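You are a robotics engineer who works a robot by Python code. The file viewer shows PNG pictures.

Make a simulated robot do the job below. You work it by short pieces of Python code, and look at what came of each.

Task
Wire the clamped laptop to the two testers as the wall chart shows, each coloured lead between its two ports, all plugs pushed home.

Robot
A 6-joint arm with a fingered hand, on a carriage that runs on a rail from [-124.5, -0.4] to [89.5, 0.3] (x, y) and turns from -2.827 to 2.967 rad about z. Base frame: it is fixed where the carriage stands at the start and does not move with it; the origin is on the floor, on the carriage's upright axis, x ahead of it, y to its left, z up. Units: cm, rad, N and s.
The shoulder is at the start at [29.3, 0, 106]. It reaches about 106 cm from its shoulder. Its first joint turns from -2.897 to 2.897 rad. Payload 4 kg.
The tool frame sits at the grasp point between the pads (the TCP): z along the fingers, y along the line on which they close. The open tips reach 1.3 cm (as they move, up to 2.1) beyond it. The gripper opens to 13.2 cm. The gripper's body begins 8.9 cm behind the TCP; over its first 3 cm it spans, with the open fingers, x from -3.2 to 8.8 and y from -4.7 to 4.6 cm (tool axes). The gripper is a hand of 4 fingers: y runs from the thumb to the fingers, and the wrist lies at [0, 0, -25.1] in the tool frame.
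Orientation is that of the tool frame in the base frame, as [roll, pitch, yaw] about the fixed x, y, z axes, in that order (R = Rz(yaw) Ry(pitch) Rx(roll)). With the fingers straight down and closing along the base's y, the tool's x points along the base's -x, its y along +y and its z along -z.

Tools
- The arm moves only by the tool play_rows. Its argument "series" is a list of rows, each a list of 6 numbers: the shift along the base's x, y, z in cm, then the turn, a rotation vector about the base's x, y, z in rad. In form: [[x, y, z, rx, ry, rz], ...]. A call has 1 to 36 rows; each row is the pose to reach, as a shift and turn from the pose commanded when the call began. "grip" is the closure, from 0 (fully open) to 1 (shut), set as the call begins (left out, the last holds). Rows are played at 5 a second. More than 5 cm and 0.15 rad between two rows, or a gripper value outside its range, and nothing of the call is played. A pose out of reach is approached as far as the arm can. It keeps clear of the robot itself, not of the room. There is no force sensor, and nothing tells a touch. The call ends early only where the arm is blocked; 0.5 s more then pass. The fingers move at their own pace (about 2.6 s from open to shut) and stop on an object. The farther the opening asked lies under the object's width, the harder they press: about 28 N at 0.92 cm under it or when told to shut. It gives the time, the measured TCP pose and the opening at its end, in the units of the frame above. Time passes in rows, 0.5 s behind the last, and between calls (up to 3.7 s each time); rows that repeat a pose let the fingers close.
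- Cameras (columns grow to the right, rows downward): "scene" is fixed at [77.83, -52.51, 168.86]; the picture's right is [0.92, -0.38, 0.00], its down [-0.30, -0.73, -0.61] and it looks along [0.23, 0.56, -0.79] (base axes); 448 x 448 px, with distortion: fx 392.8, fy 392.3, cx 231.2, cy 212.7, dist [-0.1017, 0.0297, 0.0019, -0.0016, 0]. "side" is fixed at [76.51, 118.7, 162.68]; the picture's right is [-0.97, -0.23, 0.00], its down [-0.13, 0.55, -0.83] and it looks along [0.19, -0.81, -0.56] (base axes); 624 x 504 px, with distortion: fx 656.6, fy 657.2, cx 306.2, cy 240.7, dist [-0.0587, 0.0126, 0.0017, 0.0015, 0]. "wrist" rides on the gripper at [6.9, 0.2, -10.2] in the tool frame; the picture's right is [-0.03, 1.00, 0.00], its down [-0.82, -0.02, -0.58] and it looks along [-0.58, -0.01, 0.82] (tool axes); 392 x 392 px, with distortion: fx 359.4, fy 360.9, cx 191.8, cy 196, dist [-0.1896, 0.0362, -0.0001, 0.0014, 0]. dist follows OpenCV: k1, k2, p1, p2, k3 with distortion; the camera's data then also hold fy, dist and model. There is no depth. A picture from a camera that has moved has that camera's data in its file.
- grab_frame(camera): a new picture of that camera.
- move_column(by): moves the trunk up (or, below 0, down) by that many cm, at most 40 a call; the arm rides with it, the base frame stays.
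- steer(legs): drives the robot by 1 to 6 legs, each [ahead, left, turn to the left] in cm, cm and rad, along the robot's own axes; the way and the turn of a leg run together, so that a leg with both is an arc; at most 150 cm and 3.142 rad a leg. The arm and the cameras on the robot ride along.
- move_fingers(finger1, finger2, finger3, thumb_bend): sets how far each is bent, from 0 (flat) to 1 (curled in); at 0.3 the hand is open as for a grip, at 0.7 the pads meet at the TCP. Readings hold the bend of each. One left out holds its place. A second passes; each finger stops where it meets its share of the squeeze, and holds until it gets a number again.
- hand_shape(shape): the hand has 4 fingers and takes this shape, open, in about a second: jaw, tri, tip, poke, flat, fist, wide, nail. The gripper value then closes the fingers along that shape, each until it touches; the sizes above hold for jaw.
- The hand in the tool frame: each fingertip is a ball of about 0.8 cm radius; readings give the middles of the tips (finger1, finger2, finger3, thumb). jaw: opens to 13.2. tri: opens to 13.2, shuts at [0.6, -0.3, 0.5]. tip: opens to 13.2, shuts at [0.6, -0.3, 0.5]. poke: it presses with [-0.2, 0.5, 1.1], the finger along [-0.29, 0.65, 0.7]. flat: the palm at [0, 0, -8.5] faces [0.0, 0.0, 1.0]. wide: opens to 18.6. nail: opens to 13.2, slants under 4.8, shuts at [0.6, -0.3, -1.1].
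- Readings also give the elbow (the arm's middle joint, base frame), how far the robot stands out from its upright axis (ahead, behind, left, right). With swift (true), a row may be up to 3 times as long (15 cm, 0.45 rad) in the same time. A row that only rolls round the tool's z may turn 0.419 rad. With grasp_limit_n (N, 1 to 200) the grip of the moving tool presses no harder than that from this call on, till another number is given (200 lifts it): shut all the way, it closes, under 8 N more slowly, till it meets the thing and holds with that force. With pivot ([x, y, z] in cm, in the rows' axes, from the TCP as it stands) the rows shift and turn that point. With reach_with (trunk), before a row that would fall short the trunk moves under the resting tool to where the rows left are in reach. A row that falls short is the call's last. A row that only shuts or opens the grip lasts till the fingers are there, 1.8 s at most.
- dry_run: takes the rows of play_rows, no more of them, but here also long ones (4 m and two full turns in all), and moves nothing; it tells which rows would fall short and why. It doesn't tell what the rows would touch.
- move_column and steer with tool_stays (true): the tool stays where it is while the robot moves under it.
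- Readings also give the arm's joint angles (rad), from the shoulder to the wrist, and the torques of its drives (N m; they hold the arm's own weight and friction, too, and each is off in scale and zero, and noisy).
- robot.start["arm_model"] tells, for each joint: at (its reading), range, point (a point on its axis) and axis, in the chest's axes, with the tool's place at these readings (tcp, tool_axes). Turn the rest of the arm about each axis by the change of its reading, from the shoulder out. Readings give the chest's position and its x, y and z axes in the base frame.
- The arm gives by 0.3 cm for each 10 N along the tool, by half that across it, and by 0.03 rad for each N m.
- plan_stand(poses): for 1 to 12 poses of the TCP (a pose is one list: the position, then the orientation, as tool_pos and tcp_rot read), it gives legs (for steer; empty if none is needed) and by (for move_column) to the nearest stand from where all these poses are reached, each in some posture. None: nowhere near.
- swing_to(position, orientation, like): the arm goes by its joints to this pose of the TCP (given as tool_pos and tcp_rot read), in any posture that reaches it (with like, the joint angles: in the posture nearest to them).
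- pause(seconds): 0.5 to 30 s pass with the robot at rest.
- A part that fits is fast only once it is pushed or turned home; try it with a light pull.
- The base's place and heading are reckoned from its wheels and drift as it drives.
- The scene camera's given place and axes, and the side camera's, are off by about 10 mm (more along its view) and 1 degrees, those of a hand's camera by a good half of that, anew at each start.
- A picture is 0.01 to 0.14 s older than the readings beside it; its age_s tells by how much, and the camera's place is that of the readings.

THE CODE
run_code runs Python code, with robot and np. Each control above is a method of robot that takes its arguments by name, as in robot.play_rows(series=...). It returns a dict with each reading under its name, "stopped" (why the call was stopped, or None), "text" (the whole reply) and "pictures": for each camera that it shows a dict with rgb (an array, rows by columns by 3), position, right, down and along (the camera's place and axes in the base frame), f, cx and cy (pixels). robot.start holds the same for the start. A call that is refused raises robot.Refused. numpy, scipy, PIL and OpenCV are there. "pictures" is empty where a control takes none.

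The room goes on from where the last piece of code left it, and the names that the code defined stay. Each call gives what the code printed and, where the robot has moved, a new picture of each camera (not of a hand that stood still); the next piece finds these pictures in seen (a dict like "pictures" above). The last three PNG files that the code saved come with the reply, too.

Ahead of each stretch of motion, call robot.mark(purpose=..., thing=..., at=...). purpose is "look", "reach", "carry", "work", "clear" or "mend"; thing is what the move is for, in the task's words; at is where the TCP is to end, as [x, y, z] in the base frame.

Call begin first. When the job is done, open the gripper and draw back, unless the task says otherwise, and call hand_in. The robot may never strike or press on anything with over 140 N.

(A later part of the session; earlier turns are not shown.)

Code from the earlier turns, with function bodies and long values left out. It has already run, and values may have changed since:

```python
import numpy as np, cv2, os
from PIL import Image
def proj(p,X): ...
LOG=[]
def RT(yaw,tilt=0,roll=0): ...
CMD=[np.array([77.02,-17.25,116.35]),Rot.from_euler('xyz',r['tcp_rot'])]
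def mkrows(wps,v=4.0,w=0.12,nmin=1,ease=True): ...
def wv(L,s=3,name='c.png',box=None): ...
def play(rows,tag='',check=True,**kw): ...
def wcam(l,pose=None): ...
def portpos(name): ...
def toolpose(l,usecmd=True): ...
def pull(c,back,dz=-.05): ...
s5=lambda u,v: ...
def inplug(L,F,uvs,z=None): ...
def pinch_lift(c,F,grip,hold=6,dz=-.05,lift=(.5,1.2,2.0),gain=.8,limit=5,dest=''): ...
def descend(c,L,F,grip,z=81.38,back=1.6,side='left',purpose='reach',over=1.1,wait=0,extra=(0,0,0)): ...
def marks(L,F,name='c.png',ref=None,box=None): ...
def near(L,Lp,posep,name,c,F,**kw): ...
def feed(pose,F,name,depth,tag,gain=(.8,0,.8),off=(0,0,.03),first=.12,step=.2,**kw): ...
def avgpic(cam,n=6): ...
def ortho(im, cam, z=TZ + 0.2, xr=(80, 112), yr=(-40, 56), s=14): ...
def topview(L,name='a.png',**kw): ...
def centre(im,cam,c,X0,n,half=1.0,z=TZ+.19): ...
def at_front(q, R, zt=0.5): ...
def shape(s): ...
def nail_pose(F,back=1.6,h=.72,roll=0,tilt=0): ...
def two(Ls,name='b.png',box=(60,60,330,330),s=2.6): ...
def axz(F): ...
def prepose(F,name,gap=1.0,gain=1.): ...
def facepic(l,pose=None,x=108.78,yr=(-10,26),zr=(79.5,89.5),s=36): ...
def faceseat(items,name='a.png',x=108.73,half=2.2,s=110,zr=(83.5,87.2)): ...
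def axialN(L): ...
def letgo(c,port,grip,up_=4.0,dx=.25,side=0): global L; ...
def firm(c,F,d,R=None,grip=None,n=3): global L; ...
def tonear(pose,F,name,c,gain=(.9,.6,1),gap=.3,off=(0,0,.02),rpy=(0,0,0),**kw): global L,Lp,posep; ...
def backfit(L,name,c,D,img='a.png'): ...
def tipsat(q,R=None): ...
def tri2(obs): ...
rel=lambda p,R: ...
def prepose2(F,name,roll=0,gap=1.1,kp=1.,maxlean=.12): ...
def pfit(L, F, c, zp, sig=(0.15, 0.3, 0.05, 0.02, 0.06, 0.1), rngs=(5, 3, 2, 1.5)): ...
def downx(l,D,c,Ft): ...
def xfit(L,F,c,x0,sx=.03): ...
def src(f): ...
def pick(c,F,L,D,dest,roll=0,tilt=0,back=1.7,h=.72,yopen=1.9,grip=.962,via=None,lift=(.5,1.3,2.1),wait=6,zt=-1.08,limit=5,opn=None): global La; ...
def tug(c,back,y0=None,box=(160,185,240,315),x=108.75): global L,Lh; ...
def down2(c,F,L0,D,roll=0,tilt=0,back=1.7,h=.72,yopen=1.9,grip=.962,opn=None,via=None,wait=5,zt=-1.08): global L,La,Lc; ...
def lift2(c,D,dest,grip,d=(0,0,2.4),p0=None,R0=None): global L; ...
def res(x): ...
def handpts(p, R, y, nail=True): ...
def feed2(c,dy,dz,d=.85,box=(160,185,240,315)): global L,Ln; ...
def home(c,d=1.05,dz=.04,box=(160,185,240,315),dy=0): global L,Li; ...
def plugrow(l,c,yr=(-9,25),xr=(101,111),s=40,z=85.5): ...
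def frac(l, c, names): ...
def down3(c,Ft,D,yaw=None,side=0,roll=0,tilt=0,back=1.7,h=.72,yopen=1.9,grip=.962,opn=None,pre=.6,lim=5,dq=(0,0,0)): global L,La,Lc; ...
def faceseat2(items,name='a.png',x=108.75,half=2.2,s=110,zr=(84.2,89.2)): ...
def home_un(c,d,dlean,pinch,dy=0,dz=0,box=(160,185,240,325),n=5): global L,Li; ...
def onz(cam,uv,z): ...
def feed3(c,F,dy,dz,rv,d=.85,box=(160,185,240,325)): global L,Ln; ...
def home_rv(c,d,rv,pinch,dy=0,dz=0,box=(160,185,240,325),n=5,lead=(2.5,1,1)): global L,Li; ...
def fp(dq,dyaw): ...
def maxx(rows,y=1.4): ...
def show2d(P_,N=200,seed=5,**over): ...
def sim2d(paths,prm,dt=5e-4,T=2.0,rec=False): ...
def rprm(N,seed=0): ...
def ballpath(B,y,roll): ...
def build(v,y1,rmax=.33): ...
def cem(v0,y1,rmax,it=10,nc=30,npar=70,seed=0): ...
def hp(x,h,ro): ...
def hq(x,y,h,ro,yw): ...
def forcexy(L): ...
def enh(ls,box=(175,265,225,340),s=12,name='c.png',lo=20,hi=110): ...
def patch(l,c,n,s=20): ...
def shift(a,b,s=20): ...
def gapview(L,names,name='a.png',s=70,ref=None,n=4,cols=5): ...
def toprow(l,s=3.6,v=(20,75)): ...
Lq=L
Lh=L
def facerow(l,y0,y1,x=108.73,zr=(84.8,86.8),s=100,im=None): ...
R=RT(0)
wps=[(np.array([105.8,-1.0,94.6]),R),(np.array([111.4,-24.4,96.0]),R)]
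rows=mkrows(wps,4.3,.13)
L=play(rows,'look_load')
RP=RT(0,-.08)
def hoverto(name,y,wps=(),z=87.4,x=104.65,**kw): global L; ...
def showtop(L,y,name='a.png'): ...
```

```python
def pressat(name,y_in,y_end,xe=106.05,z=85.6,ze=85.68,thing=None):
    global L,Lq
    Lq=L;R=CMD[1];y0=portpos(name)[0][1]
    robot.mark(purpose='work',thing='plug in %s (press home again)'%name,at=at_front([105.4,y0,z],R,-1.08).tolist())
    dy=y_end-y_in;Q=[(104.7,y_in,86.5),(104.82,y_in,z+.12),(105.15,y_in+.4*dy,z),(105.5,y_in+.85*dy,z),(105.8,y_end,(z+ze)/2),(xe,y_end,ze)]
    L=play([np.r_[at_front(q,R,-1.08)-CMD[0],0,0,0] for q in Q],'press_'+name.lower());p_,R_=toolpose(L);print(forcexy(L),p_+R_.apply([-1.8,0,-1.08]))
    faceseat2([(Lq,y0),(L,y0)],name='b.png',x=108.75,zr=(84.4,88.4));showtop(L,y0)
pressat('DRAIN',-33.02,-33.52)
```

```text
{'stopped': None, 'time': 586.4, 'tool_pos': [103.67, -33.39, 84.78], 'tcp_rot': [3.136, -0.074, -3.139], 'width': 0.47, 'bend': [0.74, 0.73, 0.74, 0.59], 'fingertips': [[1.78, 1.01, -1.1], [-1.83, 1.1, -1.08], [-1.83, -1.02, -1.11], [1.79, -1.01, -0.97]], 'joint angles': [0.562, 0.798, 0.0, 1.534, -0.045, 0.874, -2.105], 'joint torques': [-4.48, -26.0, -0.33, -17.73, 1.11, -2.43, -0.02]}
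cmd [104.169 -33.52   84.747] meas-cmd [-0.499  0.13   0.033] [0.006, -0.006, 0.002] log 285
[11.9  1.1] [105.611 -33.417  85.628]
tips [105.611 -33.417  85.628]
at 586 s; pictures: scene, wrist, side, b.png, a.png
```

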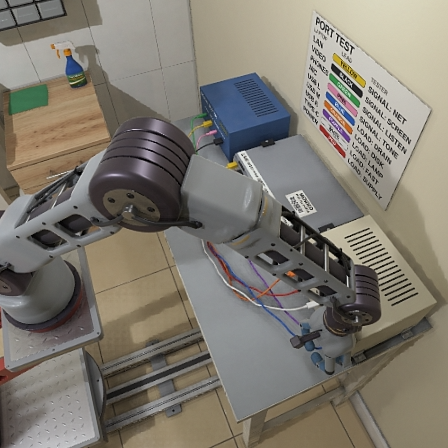

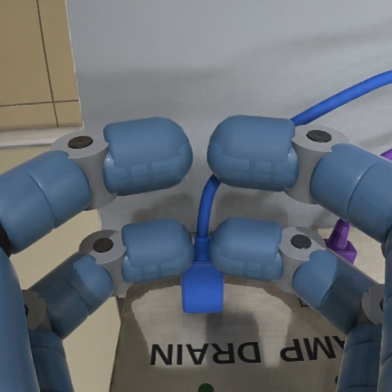

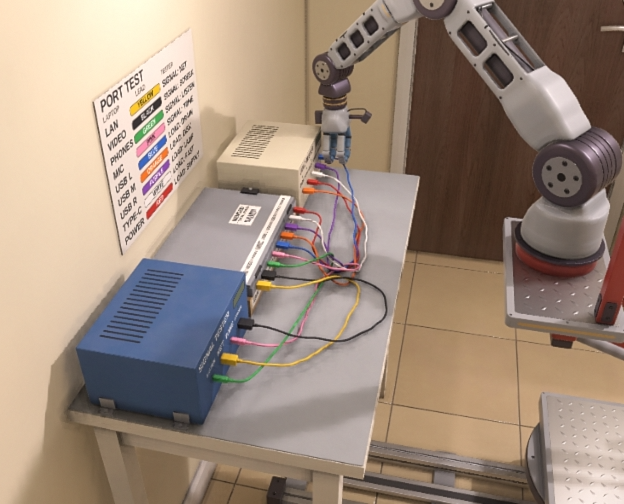

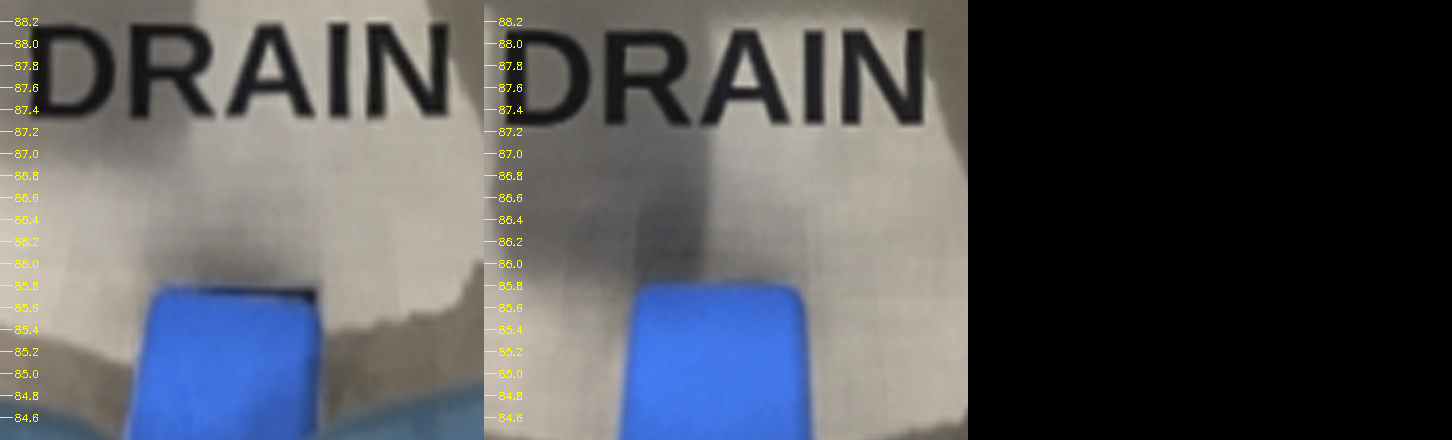

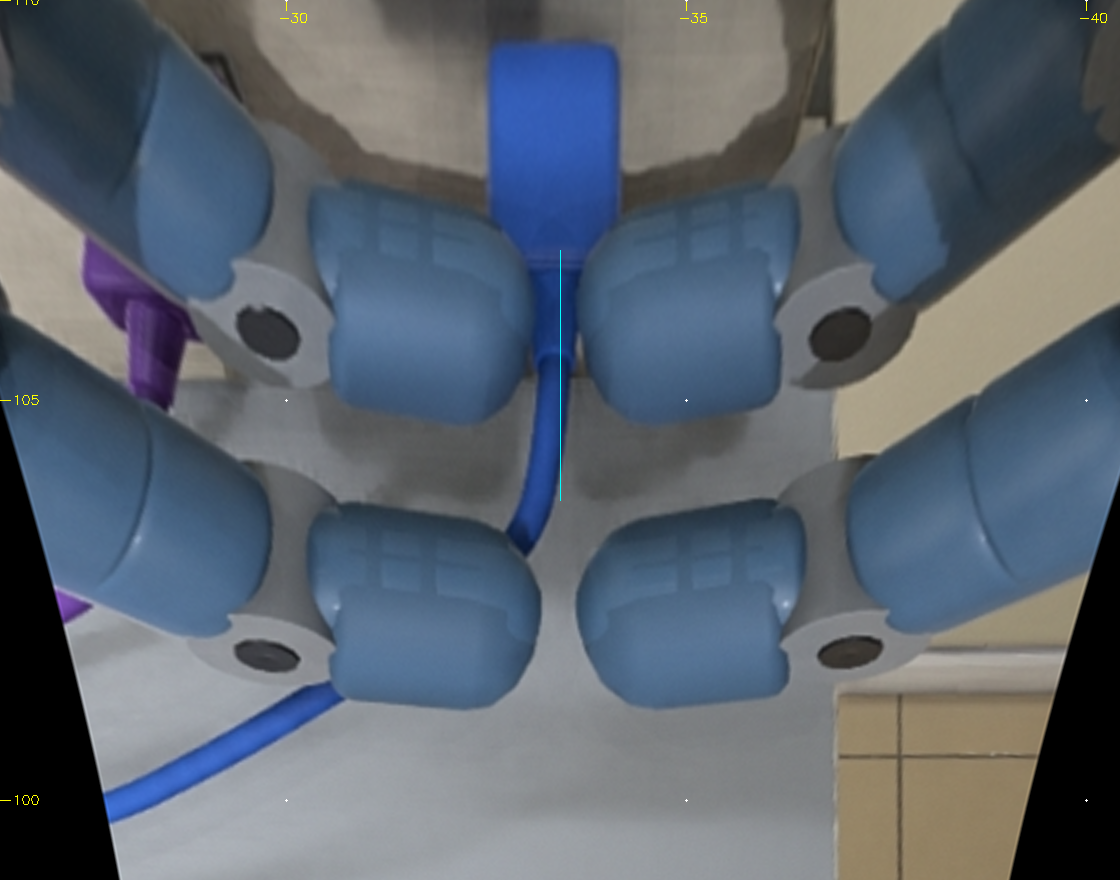

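```python
def offfrom(name,dy=0,z=87.6):
    global L,Lh
    Lh=L;R=CMD[1];y0=portpos(name)[0][1];q0=CMD[0]+R.apply([-1.8,0,-1.08]);y=(q0[1]+y0)/2
    Q=[(105.45,y,q0[2]-.02),(105.0,y+.05,q0[2]+.1),(104.75,y+.1,86.5),(104.7,y+.1+dy,z)]
    robot.mark(purpose='clear',thing='plug in %s'%name,at=at_front(Q[-1],R,-1.08).tolist())
    L=play([np.r_[at_front(q,R,-1.08)-CMD[0],0,0,0] for q in Q],'off_'+name.lower())
    faceseat2([(Lq,y0),(Lh,y0),(L,y0)],name='b.png',x=108.75,zr=(84.4,88.4));showtop(L,y0)
offfrom('DRAIN')
```

```text
{'stopped': None, 'time': 587.6, 'tool_pos': [102.77, -33.34, 86.61], 'tcp_rot': [3.136, -0.079, -3.14], 'width': 0.44, 'bend': [0.74, 0.74, 0.74, 0.59], 'fingertips': [[1.78, 1.01, -1.1], [-1.67, 0.99, -1.09], [-1.83, -1.02, -1.11], [1.79, -1.01, -0.97]], 'joint angles': [0.569, 0.752, 0.0, 1.562, -0.047, 0.897, -2.11], 'joint torques': [-0.07, -23.26, -0.26, -11.02, -0.05, 0.03, -0.02]}
cmd [102.819 -33.37   86.667] meas-cmd [-0.049  0.03  -0.057] [0.006, -0.001, 0.001] log 286
tips [104.626 -33.313  87.593]
at 588 s; pictures: scene, wrist, side, b.png, a.png
```

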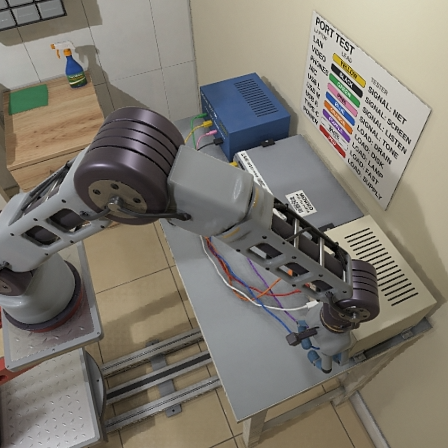

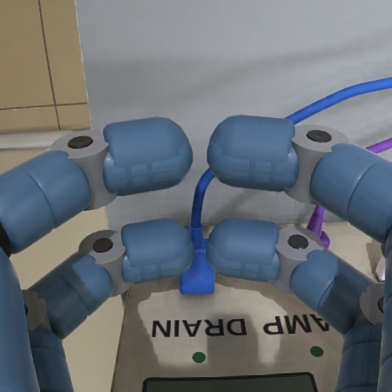

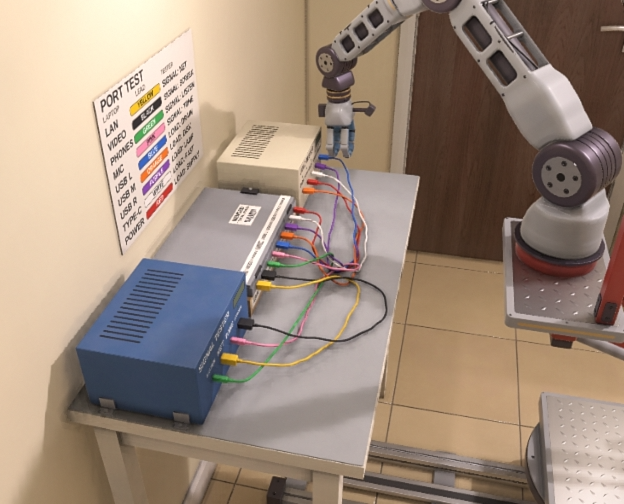

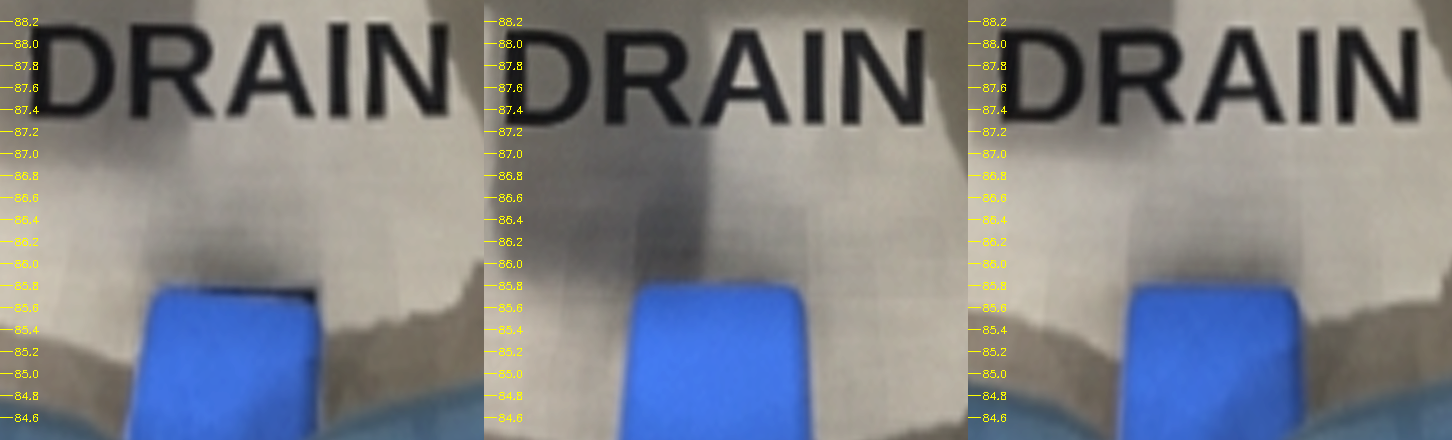

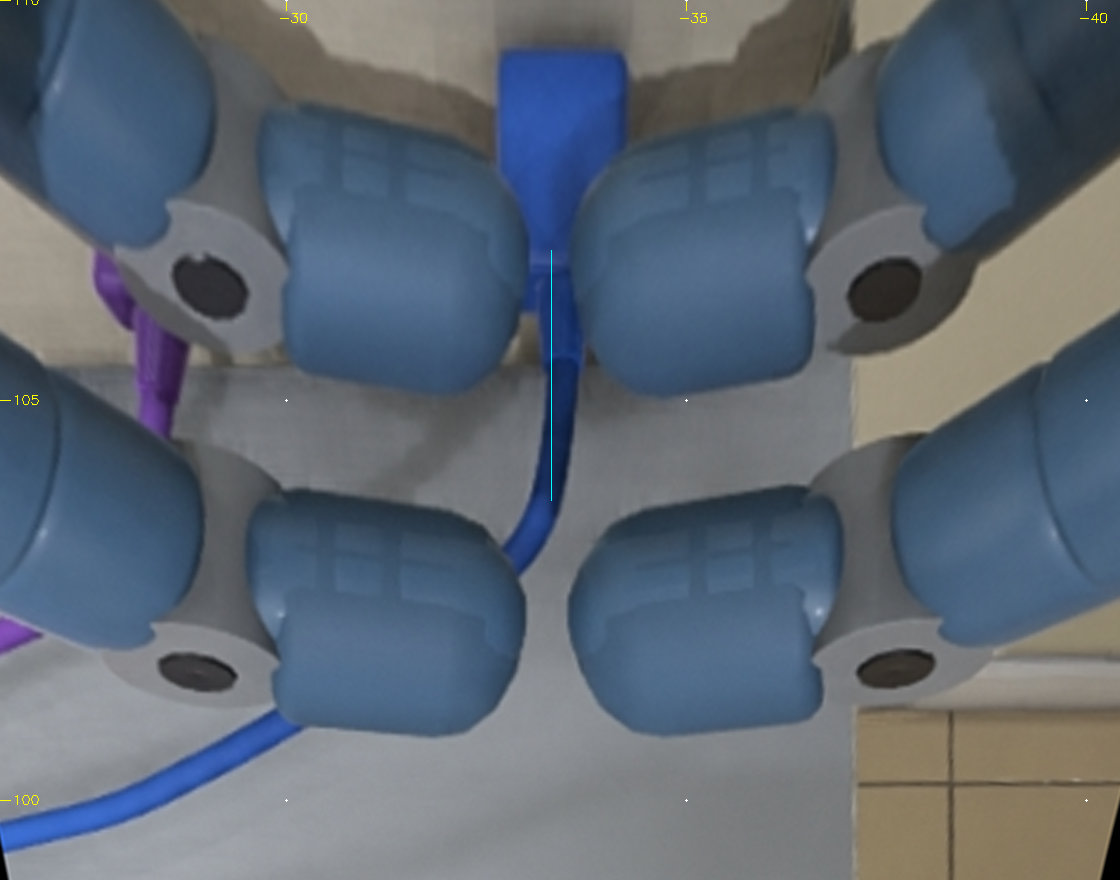

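```python
def forcexyz(l):
    f=forcexy(l);return f
for i,l in enumerate(LOG):
    if l['tag'].startswith(('pull','home','press')):
        p_,R_=toolpose(l);print(i,l['tag'],'y %.1f'%p_[1],'F',forcexy(l),'meas-cmd',np.round(p_-l['cmd'][0],2),'pinch x %.2f'%(p_+R_.apply([-1.8,0,-1.08]))[0],'t',l['r']['time'])
```

```text
30 pull_purple y 1.0 F [-2.8  2.5] meas-cmd [ 0.17 -0.01  0.05] pinch x 107.72 t 55.2
39 home_red y -6.0 F [15.2  1.2] meas-cmd [-0.81  0.06 -0.13] pinch x 107.35 t 85.2
40 pull_red y -6.0 F [-6.4  1.4] meas-cmd [0.28 0.05 0.08] pinch x 107.29 t 86.1
65 home_orange y 4.7 F [17.4 -0.7] meas-cmd [-0.78  0.08  0.03] pinch x 107.08 t 149.3
66 pull_orange y 4.8 F [-5.2 -1.1] meas-cmd [0.22 0.16 0.14] pinch x 106.96 t 150.6
75 home_blue y 8.4 F [12.7 -0.1] meas-cmd [-0.66  0.06 -0.04] pinch x 107.20 t 168.8
76 pull_blue y 8.4 F [-4.5 -1.2] meas-cmd [ 0.27  0.08 -0.06] pinch x 107.23 t 169.6
86 home_white y -2.5 F [ 9.8 -0.2] meas-cmd [-0.42  0.15  0.16] pinch x 107.40 t 189.9
87 pull_white y -2.6 F [-4.5 -0.5] meas-cmd [ 0.2  -0.01  0.13] pinch x 107.31 t 190.7
90 press_purple y 1.1 F [18.8  1.6] meas-cmd [-0.94  0.03 -0.06] pinch x 105.33 t 195.9
93 press_orange y 4.9 F [12.3  2.5] meas-cmd [-0.73  0.1  -0.09] pinch x 105.42 t 202.0
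105 home_pink y 11.8 F [10.5  1.1] meas-cmd [-0.64  0.11 -0.15] pinch x 107.06 t 228.0
106 home_pink y 11.7 F [15.6 -3.2] meas-cmd [-0.84  0.08 -0.09] pinch x 107.16 t 229.1
107 pull_pink y 11.6 F [-2.8 -0.6] meas-cmd [ 0.01 -0.01  0.01] pinch x 106.98 t 230.1
117 home_green y 15.5 F [11.6  0.6] meas-cmd [-0.58  0.11 -0.02] pinch x 107.09 t 251.3
118 pull_green y 15.5 F [-4.3  1.3] meas-cmd [ 0.17  0.09 -0.04] pinch x 107.06 t 252.1
128 home_pink y 38.6 F [15.2 -0.2] meas-cmd [-0.63  0.14  0.12] pinch x 106.97 t 273.5
129 pull_pink y 38.5 F [-4.3 -0.8] meas-cmd [0.16 0.04 0.02] pinch x 106.93 t 274.4
138 home_black y 34.0 F [17.4 -0.8] meas-cmd [-0.78  0.12  0.07] pinch x 107.11 t 299.3
139 pull_black y 34.0 F [-6.1  2. ] meas-cmd [0.2  0.1  0.08] pinch x 107.04 t 300.1
159 home_black y 19.2 F [13.5  0.2] meas-cmd [-0.5   0.03  0.06] pinch x 107.20 t 339.9
160 pull_black y 19.3 F [-1.5  1.1] meas-cmd [0.12 0.07 0.1 ] pinch x 107.01 t 340.8
161 pull_black y 19.3 F [-6.1  0.5] meas-cmd [0.24 0.12 0.12] pinch x 106.95 t 341.3
178 home_purple2 y -28.8 F [12.4  0.6] meas-cmd [-0.52  0.17 -0.03] pinch x 107.23 t 388.8
179 pull_purple y -28.8 F [-5.1 -0.3] meas-cmd [ 0.16  0.1  -0.02] pinch x 107.13 t 389.7
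188 home_red2 y -19.6 F [10.1  2. ] meas-cmd [-0.5   0.08 -0.07] pinch x 107.08 t 405.8
189 pull_red y -19.6 F [-6.4  0.2] meas-cmd [0.27 0.09 0.04] pinch x 106.99 t 406.8
198 home_orange2 y -14.9 F [11.6  1.5] meas-cmd [-0.59  0.08 -0.04] pinch x 107.21 t 425.5
199 pull_orange y -15.0 F [-4.1 -1.1] meas-cmd [0.23 0.   0.03] pinch x 107.22 t 426.3
214 home_blue2 y -33.4 F [13.1 -0.2] meas-cmd [-0.51  0.12 -0.06] pinch x 107.13 t 457.6
215 home_blue2b y -33.4 F [13.2  0.1] meas-cmd [-0.61  0.11 -0.14] pinch x 107.30 t 458.2
216 pull_blue y -33.4 F [-2.8 -0.4] meas-cmd [ 0.03  0.16 -0.14] pinch x 107.14 t 459.2
217 pull_blue y -33.4 F [-5.7 -0.9] meas-cmd [ 0.16  0.13 -0.07] pinch x 107.14 t 459.8
226 home_white2 y -24.2 F [12.   2.1] meas-cmd [-0.55  0.1   0.05] pinch x 107.18 t 482.3
227 pull_white y -24.2 F [-5.2  0.1] meas-cmd [0.21 0.1  0.04] pinch x 107.14 t 483.2
241 home_yellowR y 22.7 F [12.3 -1.2] meas-cmd [-0.55  0.04  0.  ] pinch x 107.02 t 510.7
242 home_yellowRb y 22.7 F [14.7  0.2] meas-cmd [-0.71  0.04 -0.03] pinch x 107.02 t 511.1
243 pull_yellow y 22.7 F [-4.9  0.1] meas-cmd [0.15 0.01 0.01] pinch x 106.93 t 511.9
253 home_yellowL y 43.2 F [ 5.3 -0.7] meas-cmd [-0.14  0.06  0.07] pinch x 107.52 t 535.2
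256 home_yellowL2 y 43.1 F [ 6.3 -1.4] meas-cmd [-0.23  0.03  0.1 ] pinch x 107.13 t 539.6
259 home_yellowL3 y 43.2 F [12.6 -1.4] meas-cmd [-0.44  0.08  0.  ] pinch x 106.88 t 543.5
260 home_yellowL4 y 43.2 F [14.6  0.7] meas-cmd [-0.61  0.04 -0.  ] pinch x 106.90 t 544.2
261 pull_yellow y 43.2 F [-4.8  0.2] meas-cmd [0.26 0.02 0.07] pinch x 106.87 t 545.1
270 home_greenL y 47.7 F [11.3 -0.3] meas-cmd [-0.46  0.05 -0.08] pinch x 107.06 t 562.4
271 pull_green y 47.7 F [-2.1 -1.5] meas-cmd [0.16 0.04 0.03] pinch x 106.95 t 563.1
272 pull_green y 47.7 F [-4.9 -0.9] meas-cmd [0.27 0.01 0.08] pinch x 106.92 t 563.5
276 press_screen y 33.9 F [12.7 -0.1] meas-cmd [-0.55  0.09  0.01] pinch x 105.40 t 570.6
281 press_usbl y 8.3 F [11.7 -0.6] meas-cmd [-0.56  0.05 -0.02] pinch x 105.55 t 578.8
285 press_drain y -33.4 F [11.9  1.1] meas-cmd [-0.43  0.1  -0.06] pinch x 105.61 t 586.4
at 588 s; pictures: none, as the robot has not moved
```

```python
def plugtop(i,n,s=62,half=1.45,z=None):
    l=LOG[i];x0,y0,z0=portpos(n)[0];xs=np.arange(x0+1.2,x0-5.6,-1/s);ys=np.arange(y0+half,y0-half,-1/s);Y,X=np.meshgrid(ys,xs)
    uv=proj(wcam(l),np.stack([X.ravel(),Y.ravel(),np.full(X.size,z or z0+.2)],1)).astype(np.float32).reshape(*X.shape,2)
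    t=np.clip(255*(cv2.remap(l['p']['wrist']['rgb'],uv[...,0],uv[...,1],cv2.INTER_CUBIC)/255.)**.75,0,255).astype(np.uint8)[:int(6.75*s),:int((2*half-.04)*s)].copy()
    for v in range(0,t.shape[0],12): cv2.line(t,(int(half*s),v),(int(half*s),v+3),(255,255,255),1)
    for dx in range(0,6): cv2.line(t,(0,int((1.2+dx)*s)),(8,int((1.2+dx)*s)),(255,255,0),1)
    cv2.putText(t,'%s %d'%(n,i),(10,14),0,.5,(255,255,0),1);return t
A_=[(218,'DRAIN'),(284,'DRAIN'),(286,'DRAIN'),(180,'LAMP'),(228,'FAST'),(190,'SUPPLY'),(200,'DISK'),(140,'SCREEN')]
B_=[(31,'USBR'),(67,'USBM'),(77,'USBL'),(282,'USBL'),(41,'POWER'),(88,'TYPEC'),(162,'VIDEO'),(277,'SCREEN')]
C_=[(108,'MIC'),(119,'PHONES'),(244,'LAN'),(130,'TONE'),(262,'NET'),(273,'LISTEN'),(94,'USBM'),(280,'USBL')]
Image.fromarray(np.vstack([np.hstack([plugtop(*a) for a in r_]) for r_ in(A_,B_,C_)])).save('a.png')
```

```text
at 588 s; pictures: a.png
```

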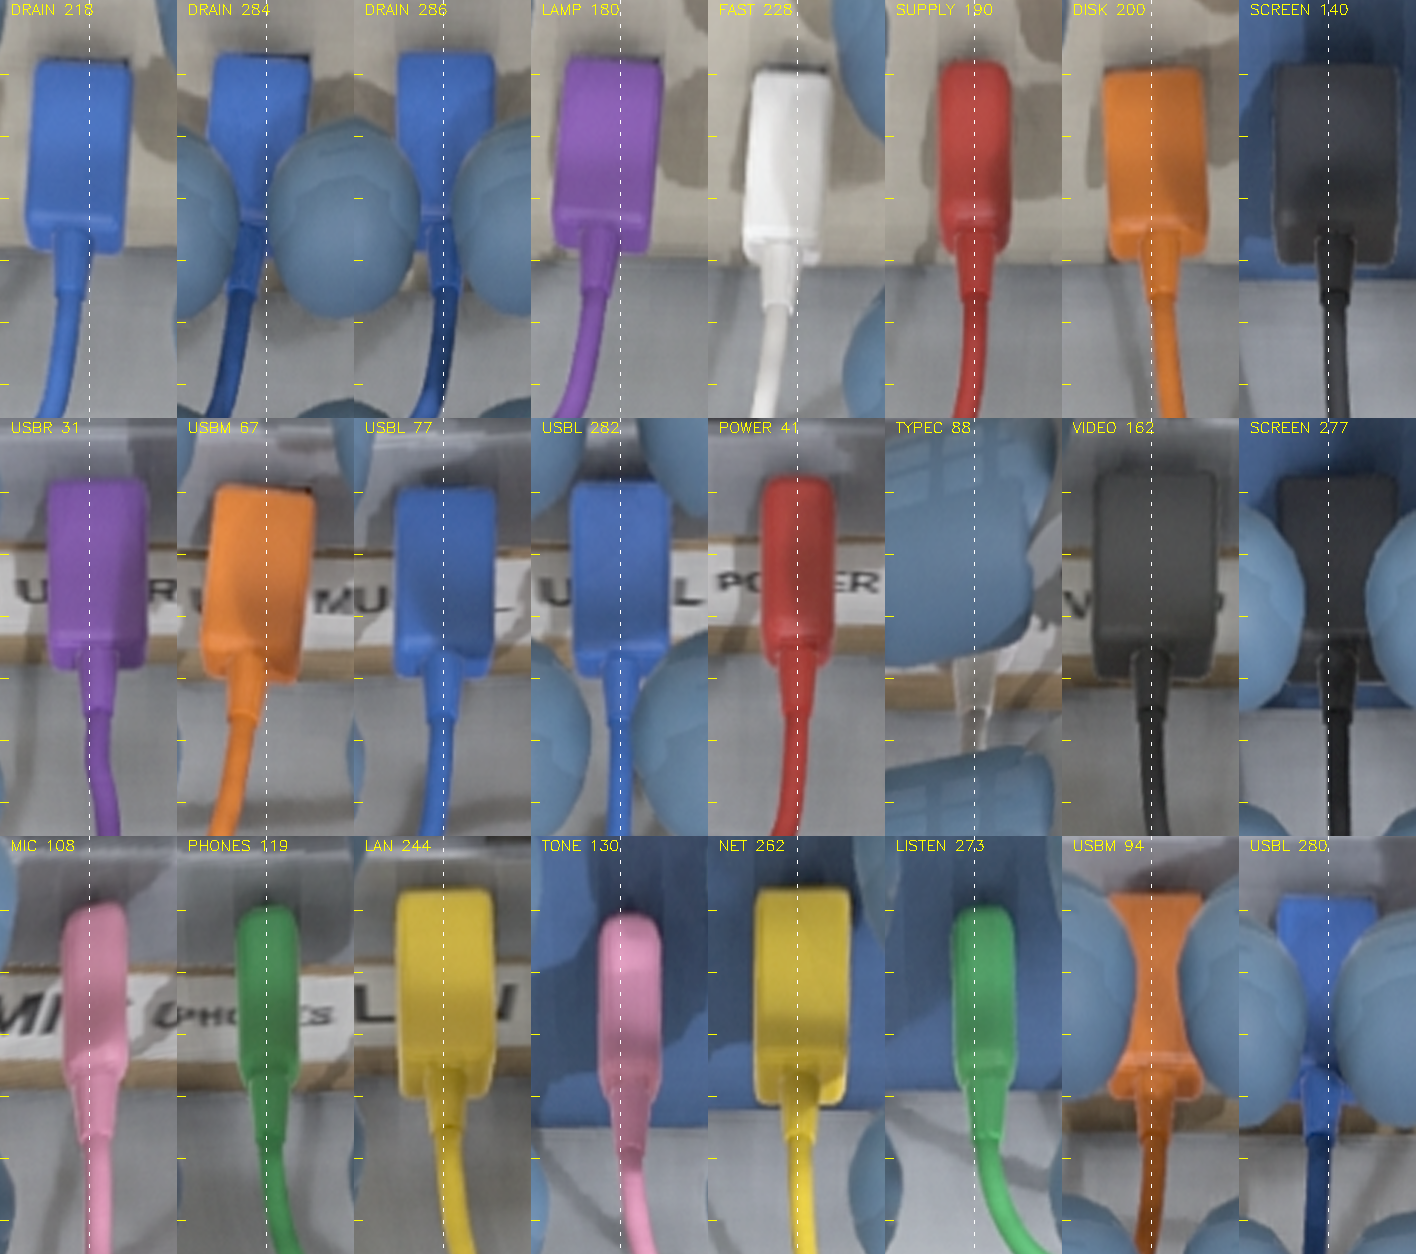

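```python
hoverto('LAMP',-28.35,z=87.5)
```

```text
[105.  104.9]
{'stopped': None, 'time': 588.4, 'tool_pos': [102.71, -28.3, 86.55], 'tcp_rot': [3.14, -0.076, -3.139], 'width': 0.44, 'bend': [0.74, 0.74, 0.74, 0.59], 'fingertips': [[1.78, 1.01, -1.1], [-1.67, 0.99, -1.09], [-1.83, -1.02, -1.11], [1.79, -1.01, -0.97]], 'joint angles': [0.496, 0.703, 0.0, 1.662, -0.047, 0.845, -2.037], 'joint torques': [-0.99, -23.11, 0.29, -10.2, -0.04, -0.02, 0.08]}
cmd [102.769 -28.35   86.567] meas-cmd [-0.059  0.05  -0.017] [0.002, -0.004, 0.002] log 287
tips [104.626 -28.29   87.608]
at 588 s; pictures: scene, wrist, side, a.png
```

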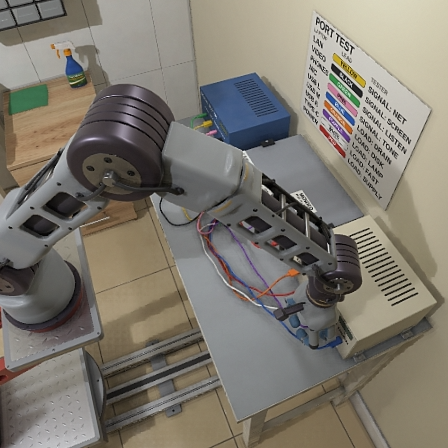

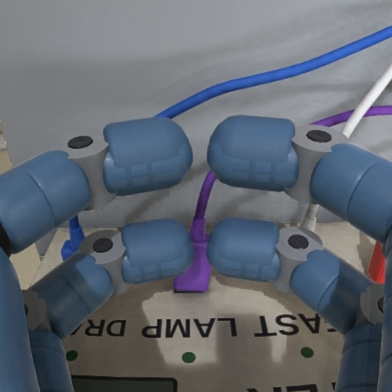

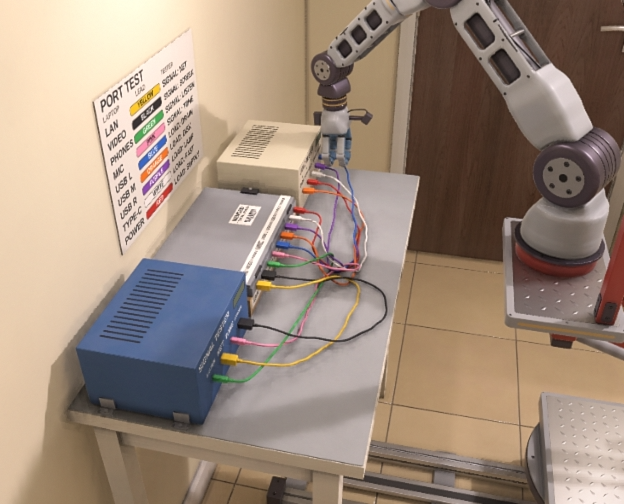

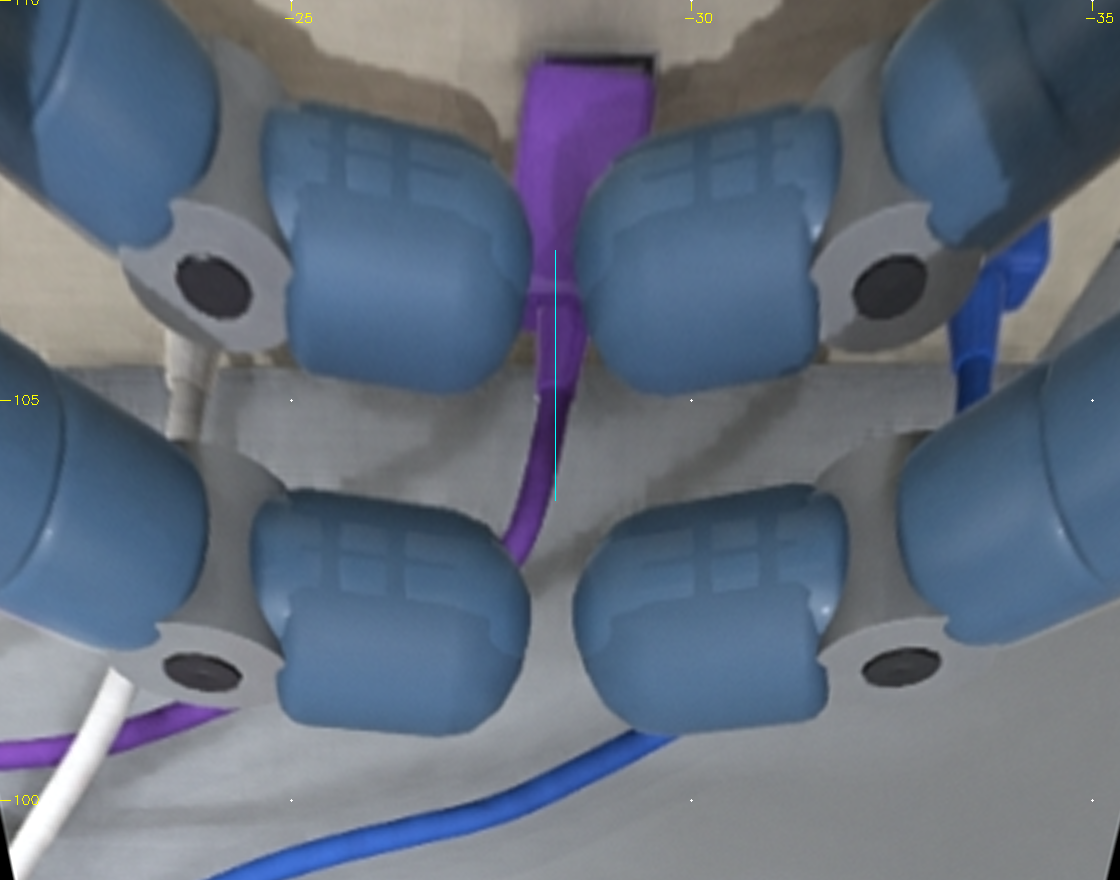

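```python
pressat('LAMP',-28.38,-28.93,xe=106.08,z=85.45,ze=85.68)
```

```text
{'stopped': None, 'time': 590.1, 'tool_pos': [103.68, -28.73, 84.74], 'tcp_rot': [3.135, -0.081, -3.133], 'width': 0.45, 'bend': [0.74, 0.72, 0.73, 0.59], 'fingertips': [[1.78, 1.01, -1.1], [-1.82, 1.3, -0.92], [-1.83, -1.02, -1.11], [1.79, -1.01, -0.97]], 'joint angles': [0.497, 0.756, 0.0, 1.621, -0.045, 0.84, -2.044], 'joint torques': [-2.34, -25.13, -0.15, -17.45, 0.56, -2.44, 0.21]}
cmd [104.199 -28.93   84.747] meas-cmd [-0.519  0.2   -0.007] [0.007, 0.001, 0.008] log 288
[10.3 -1.1] [105.583 -28.735  85.636]
tips [105.583 -28.735  85.636]
at 590 s; pictures: scene, wrist, side, b.png, a.png
```

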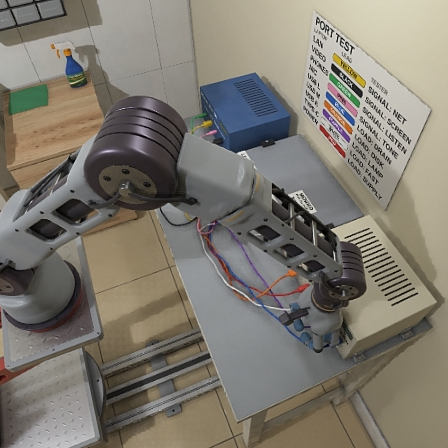

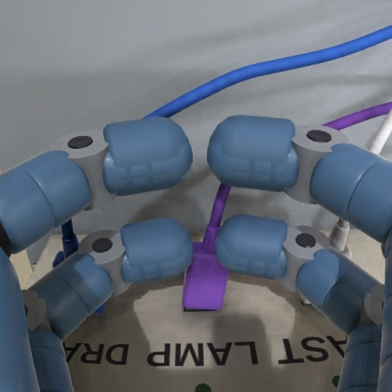

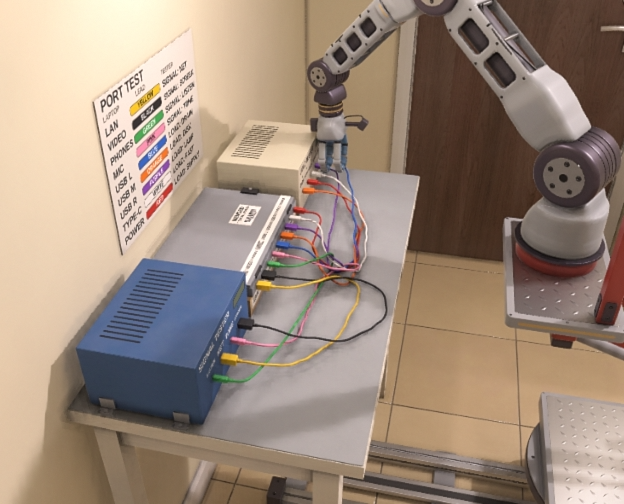

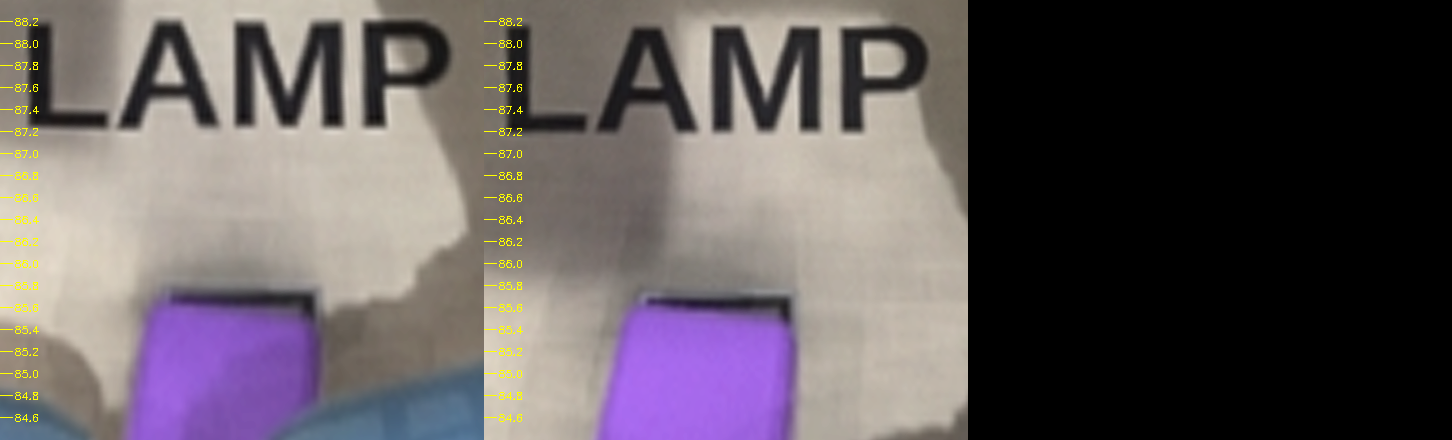

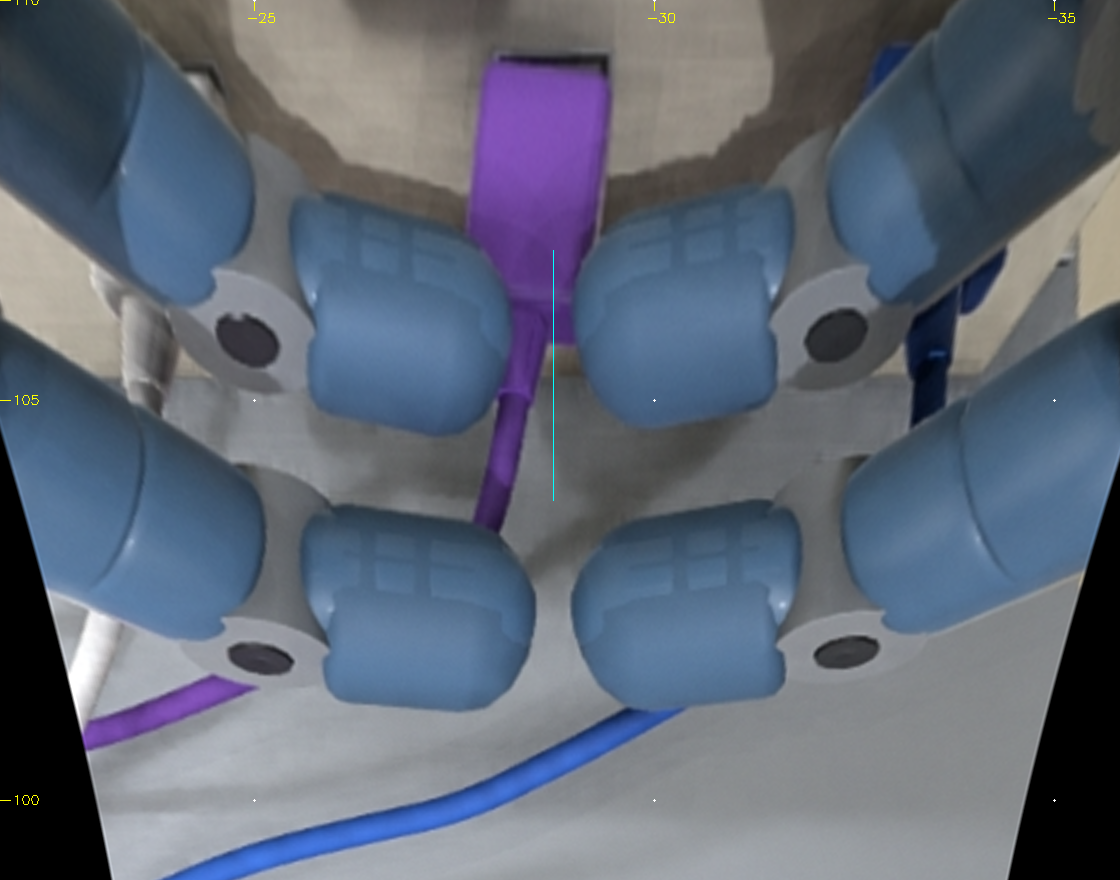

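```python
Li=L;L=play([[-.08,-.15,.13,0,0,0],[-.05,-.3,.26,0,0,0],[.06,-.42,.34,0,0,0]],'press_lamp2');p_,R_=toolpose(L);print(forcexy(L),p_+R_.apply([-1.8,0,-1.08]))
faceseat2([(Li,-28.82),(L,-28.82),(178,-28.82)],name='b.png',x=108.75,zr=(84.4,88.4));showtop(L,-28.82)
```

```text
{'stopped': None, 'time': 591.0, 'tool_pos': [103.68, -29.12, 85.1], 'tcp_rot': [3.132, -0.083, -3.132], 'width': 0.42, 'bend': [0.74, 0.73, 0.73, 0.59], 'fingertips': [[1.78, 1.01, -1.1], [-1.8, 1.09, -1.1], [-1.83, -1.02, -1.11], [1.79, -1.01, -0.97]], 'joint angles': [0.503, 0.756, 0.0, 1.611, -0.045, 0.852, -2.053], 'joint torques': [-0.77, -25.39, -0.08, -21.27, 0.36, -3.31, 0.35]}
cmd [104.259 -29.35   85.087] meas-cmd [-0.579  0.23   0.013] [0.01, 0.003, 0.009] log 289
[12.  -5.1] [105.572 -29.14   85.947]
tips [105.572 -29.14   85.947]
at 591 s; pictures: scene, wrist, side, b.png, a.png
```

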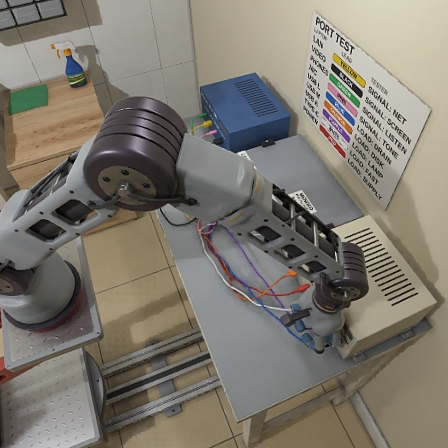

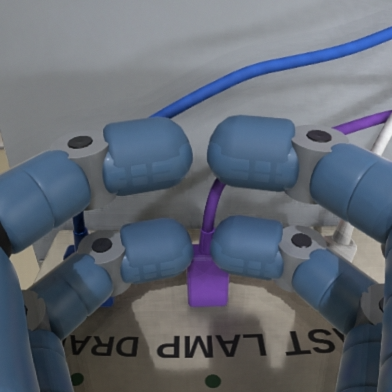

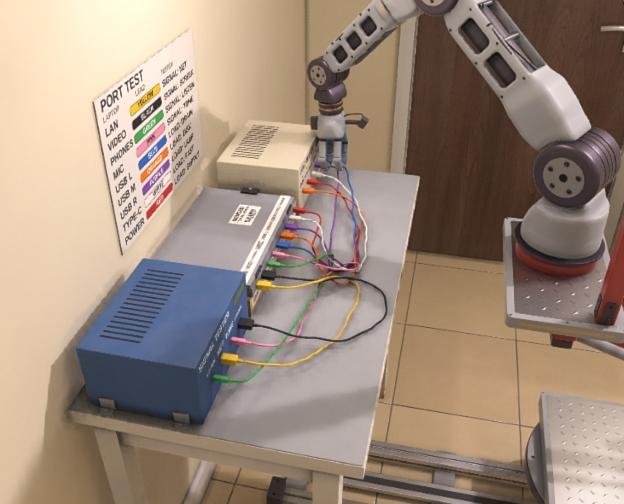

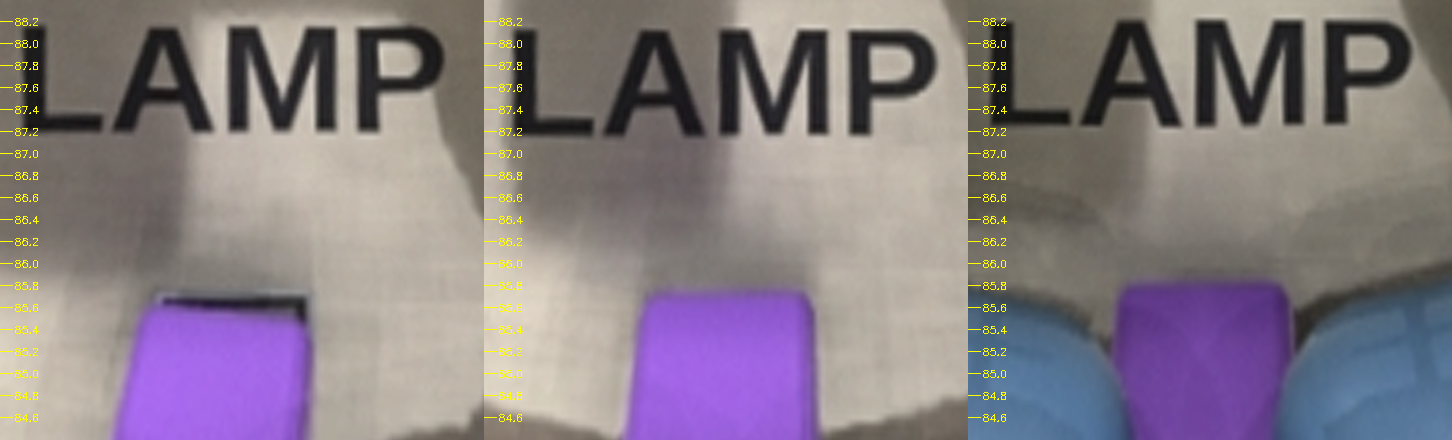

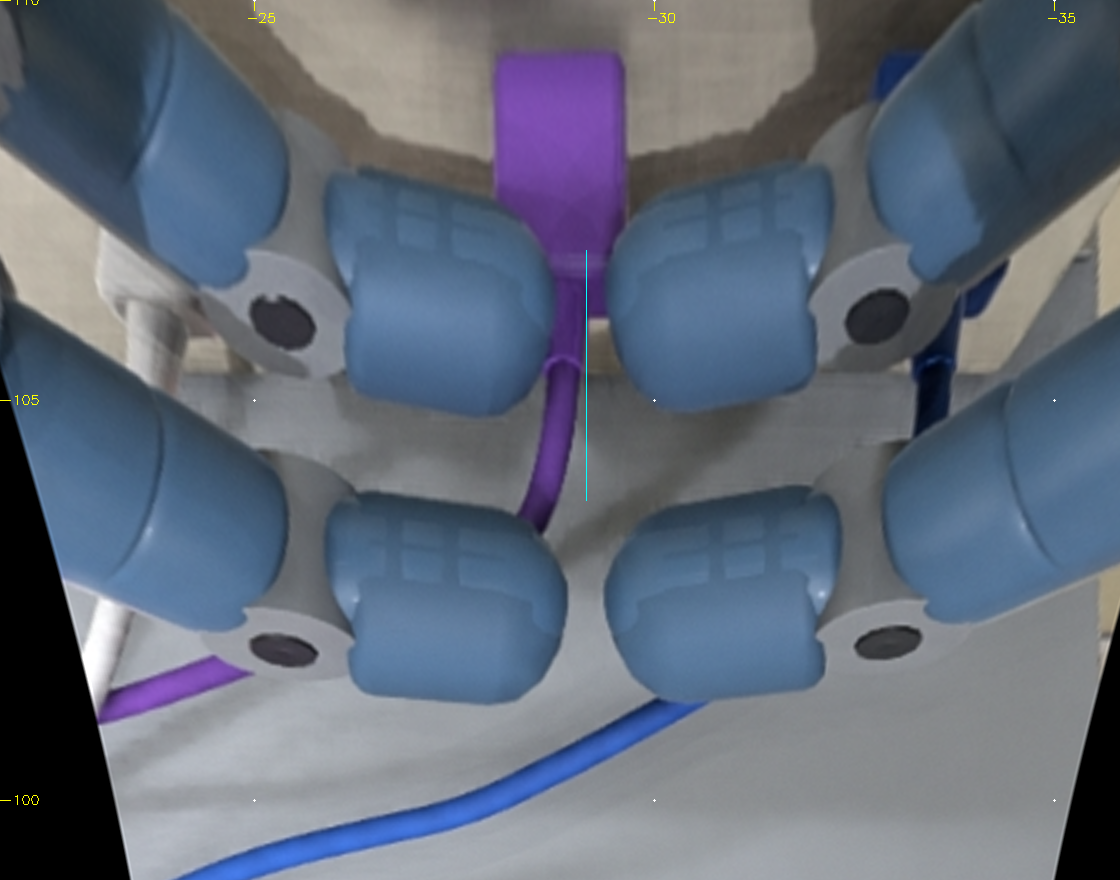

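```python
def offfrom(name,dy=0,z=87.6,y1=None):
    global L,Lh
    Lh=L;R=CMD[1];y0=portpos(name)[0][1];q0=CMD[0]+R.apply([-1.8,0,-1.08]);y=(q0[1]+y0)/2 if y1 is None else y1
    Q=[((q0[0]+105.45)/2,(q0[1]+3*y)/4,q0[2]-.02),(105.4,(y+y0)/2,q0[2]-.03),(104.95,y0,q0[2]+.1),(104.75,y0+.03,max(86.5,q0[2]+.7)),(104.7,y0+.05+dy,z)]
    robot.mark(purpose='clear',thing='plug in %s'%name,at=at_front(Q[-1],R,-1.08).tolist())
    L=play([np.r_[at_front(q,R,-1.08)-CMD[0],0,0,0] for q in Q],'off_'+name.lower())
    faceseat2([(Lq,y0),(Lh,y0),(L,y0)],name='b.png',x=108.75,zr=(84.4,88.4));showtop(L,y0)
offfrom('LAMP')
```

```text
{'stopped': None, 'time': 592.4, 'tool_pos': [102.81, -28.55, 86.68], 'tcp_rot': [3.138, -0.077, -3.138], 'width': 0.38, 'bend': [0.74, 0.74, 0.73, 0.59], 'fingertips': [[1.78, 1.01, -1.1], [-1.69, 0.88, -1.01], [-1.83, -1.02, -1.11], [1.79, -1.01, -0.97]], 'joint angles': [0.503, 0.709, 0.0, 1.649, -0.045, 0.853, -2.044], 'joint torques': [-0.18, -22.62, -0.06, -10.63, 0.04, 0.05, 0.04]}
cmd [102.819 -28.77   86.667] meas-cmd [-0.009  0.22   0.013] [0.004, -0.003, 0.003] log 290
tips [104.728 -28.697  87.647]
at 592 s; pictures: scene, wrist, side, b.png, a.png
```

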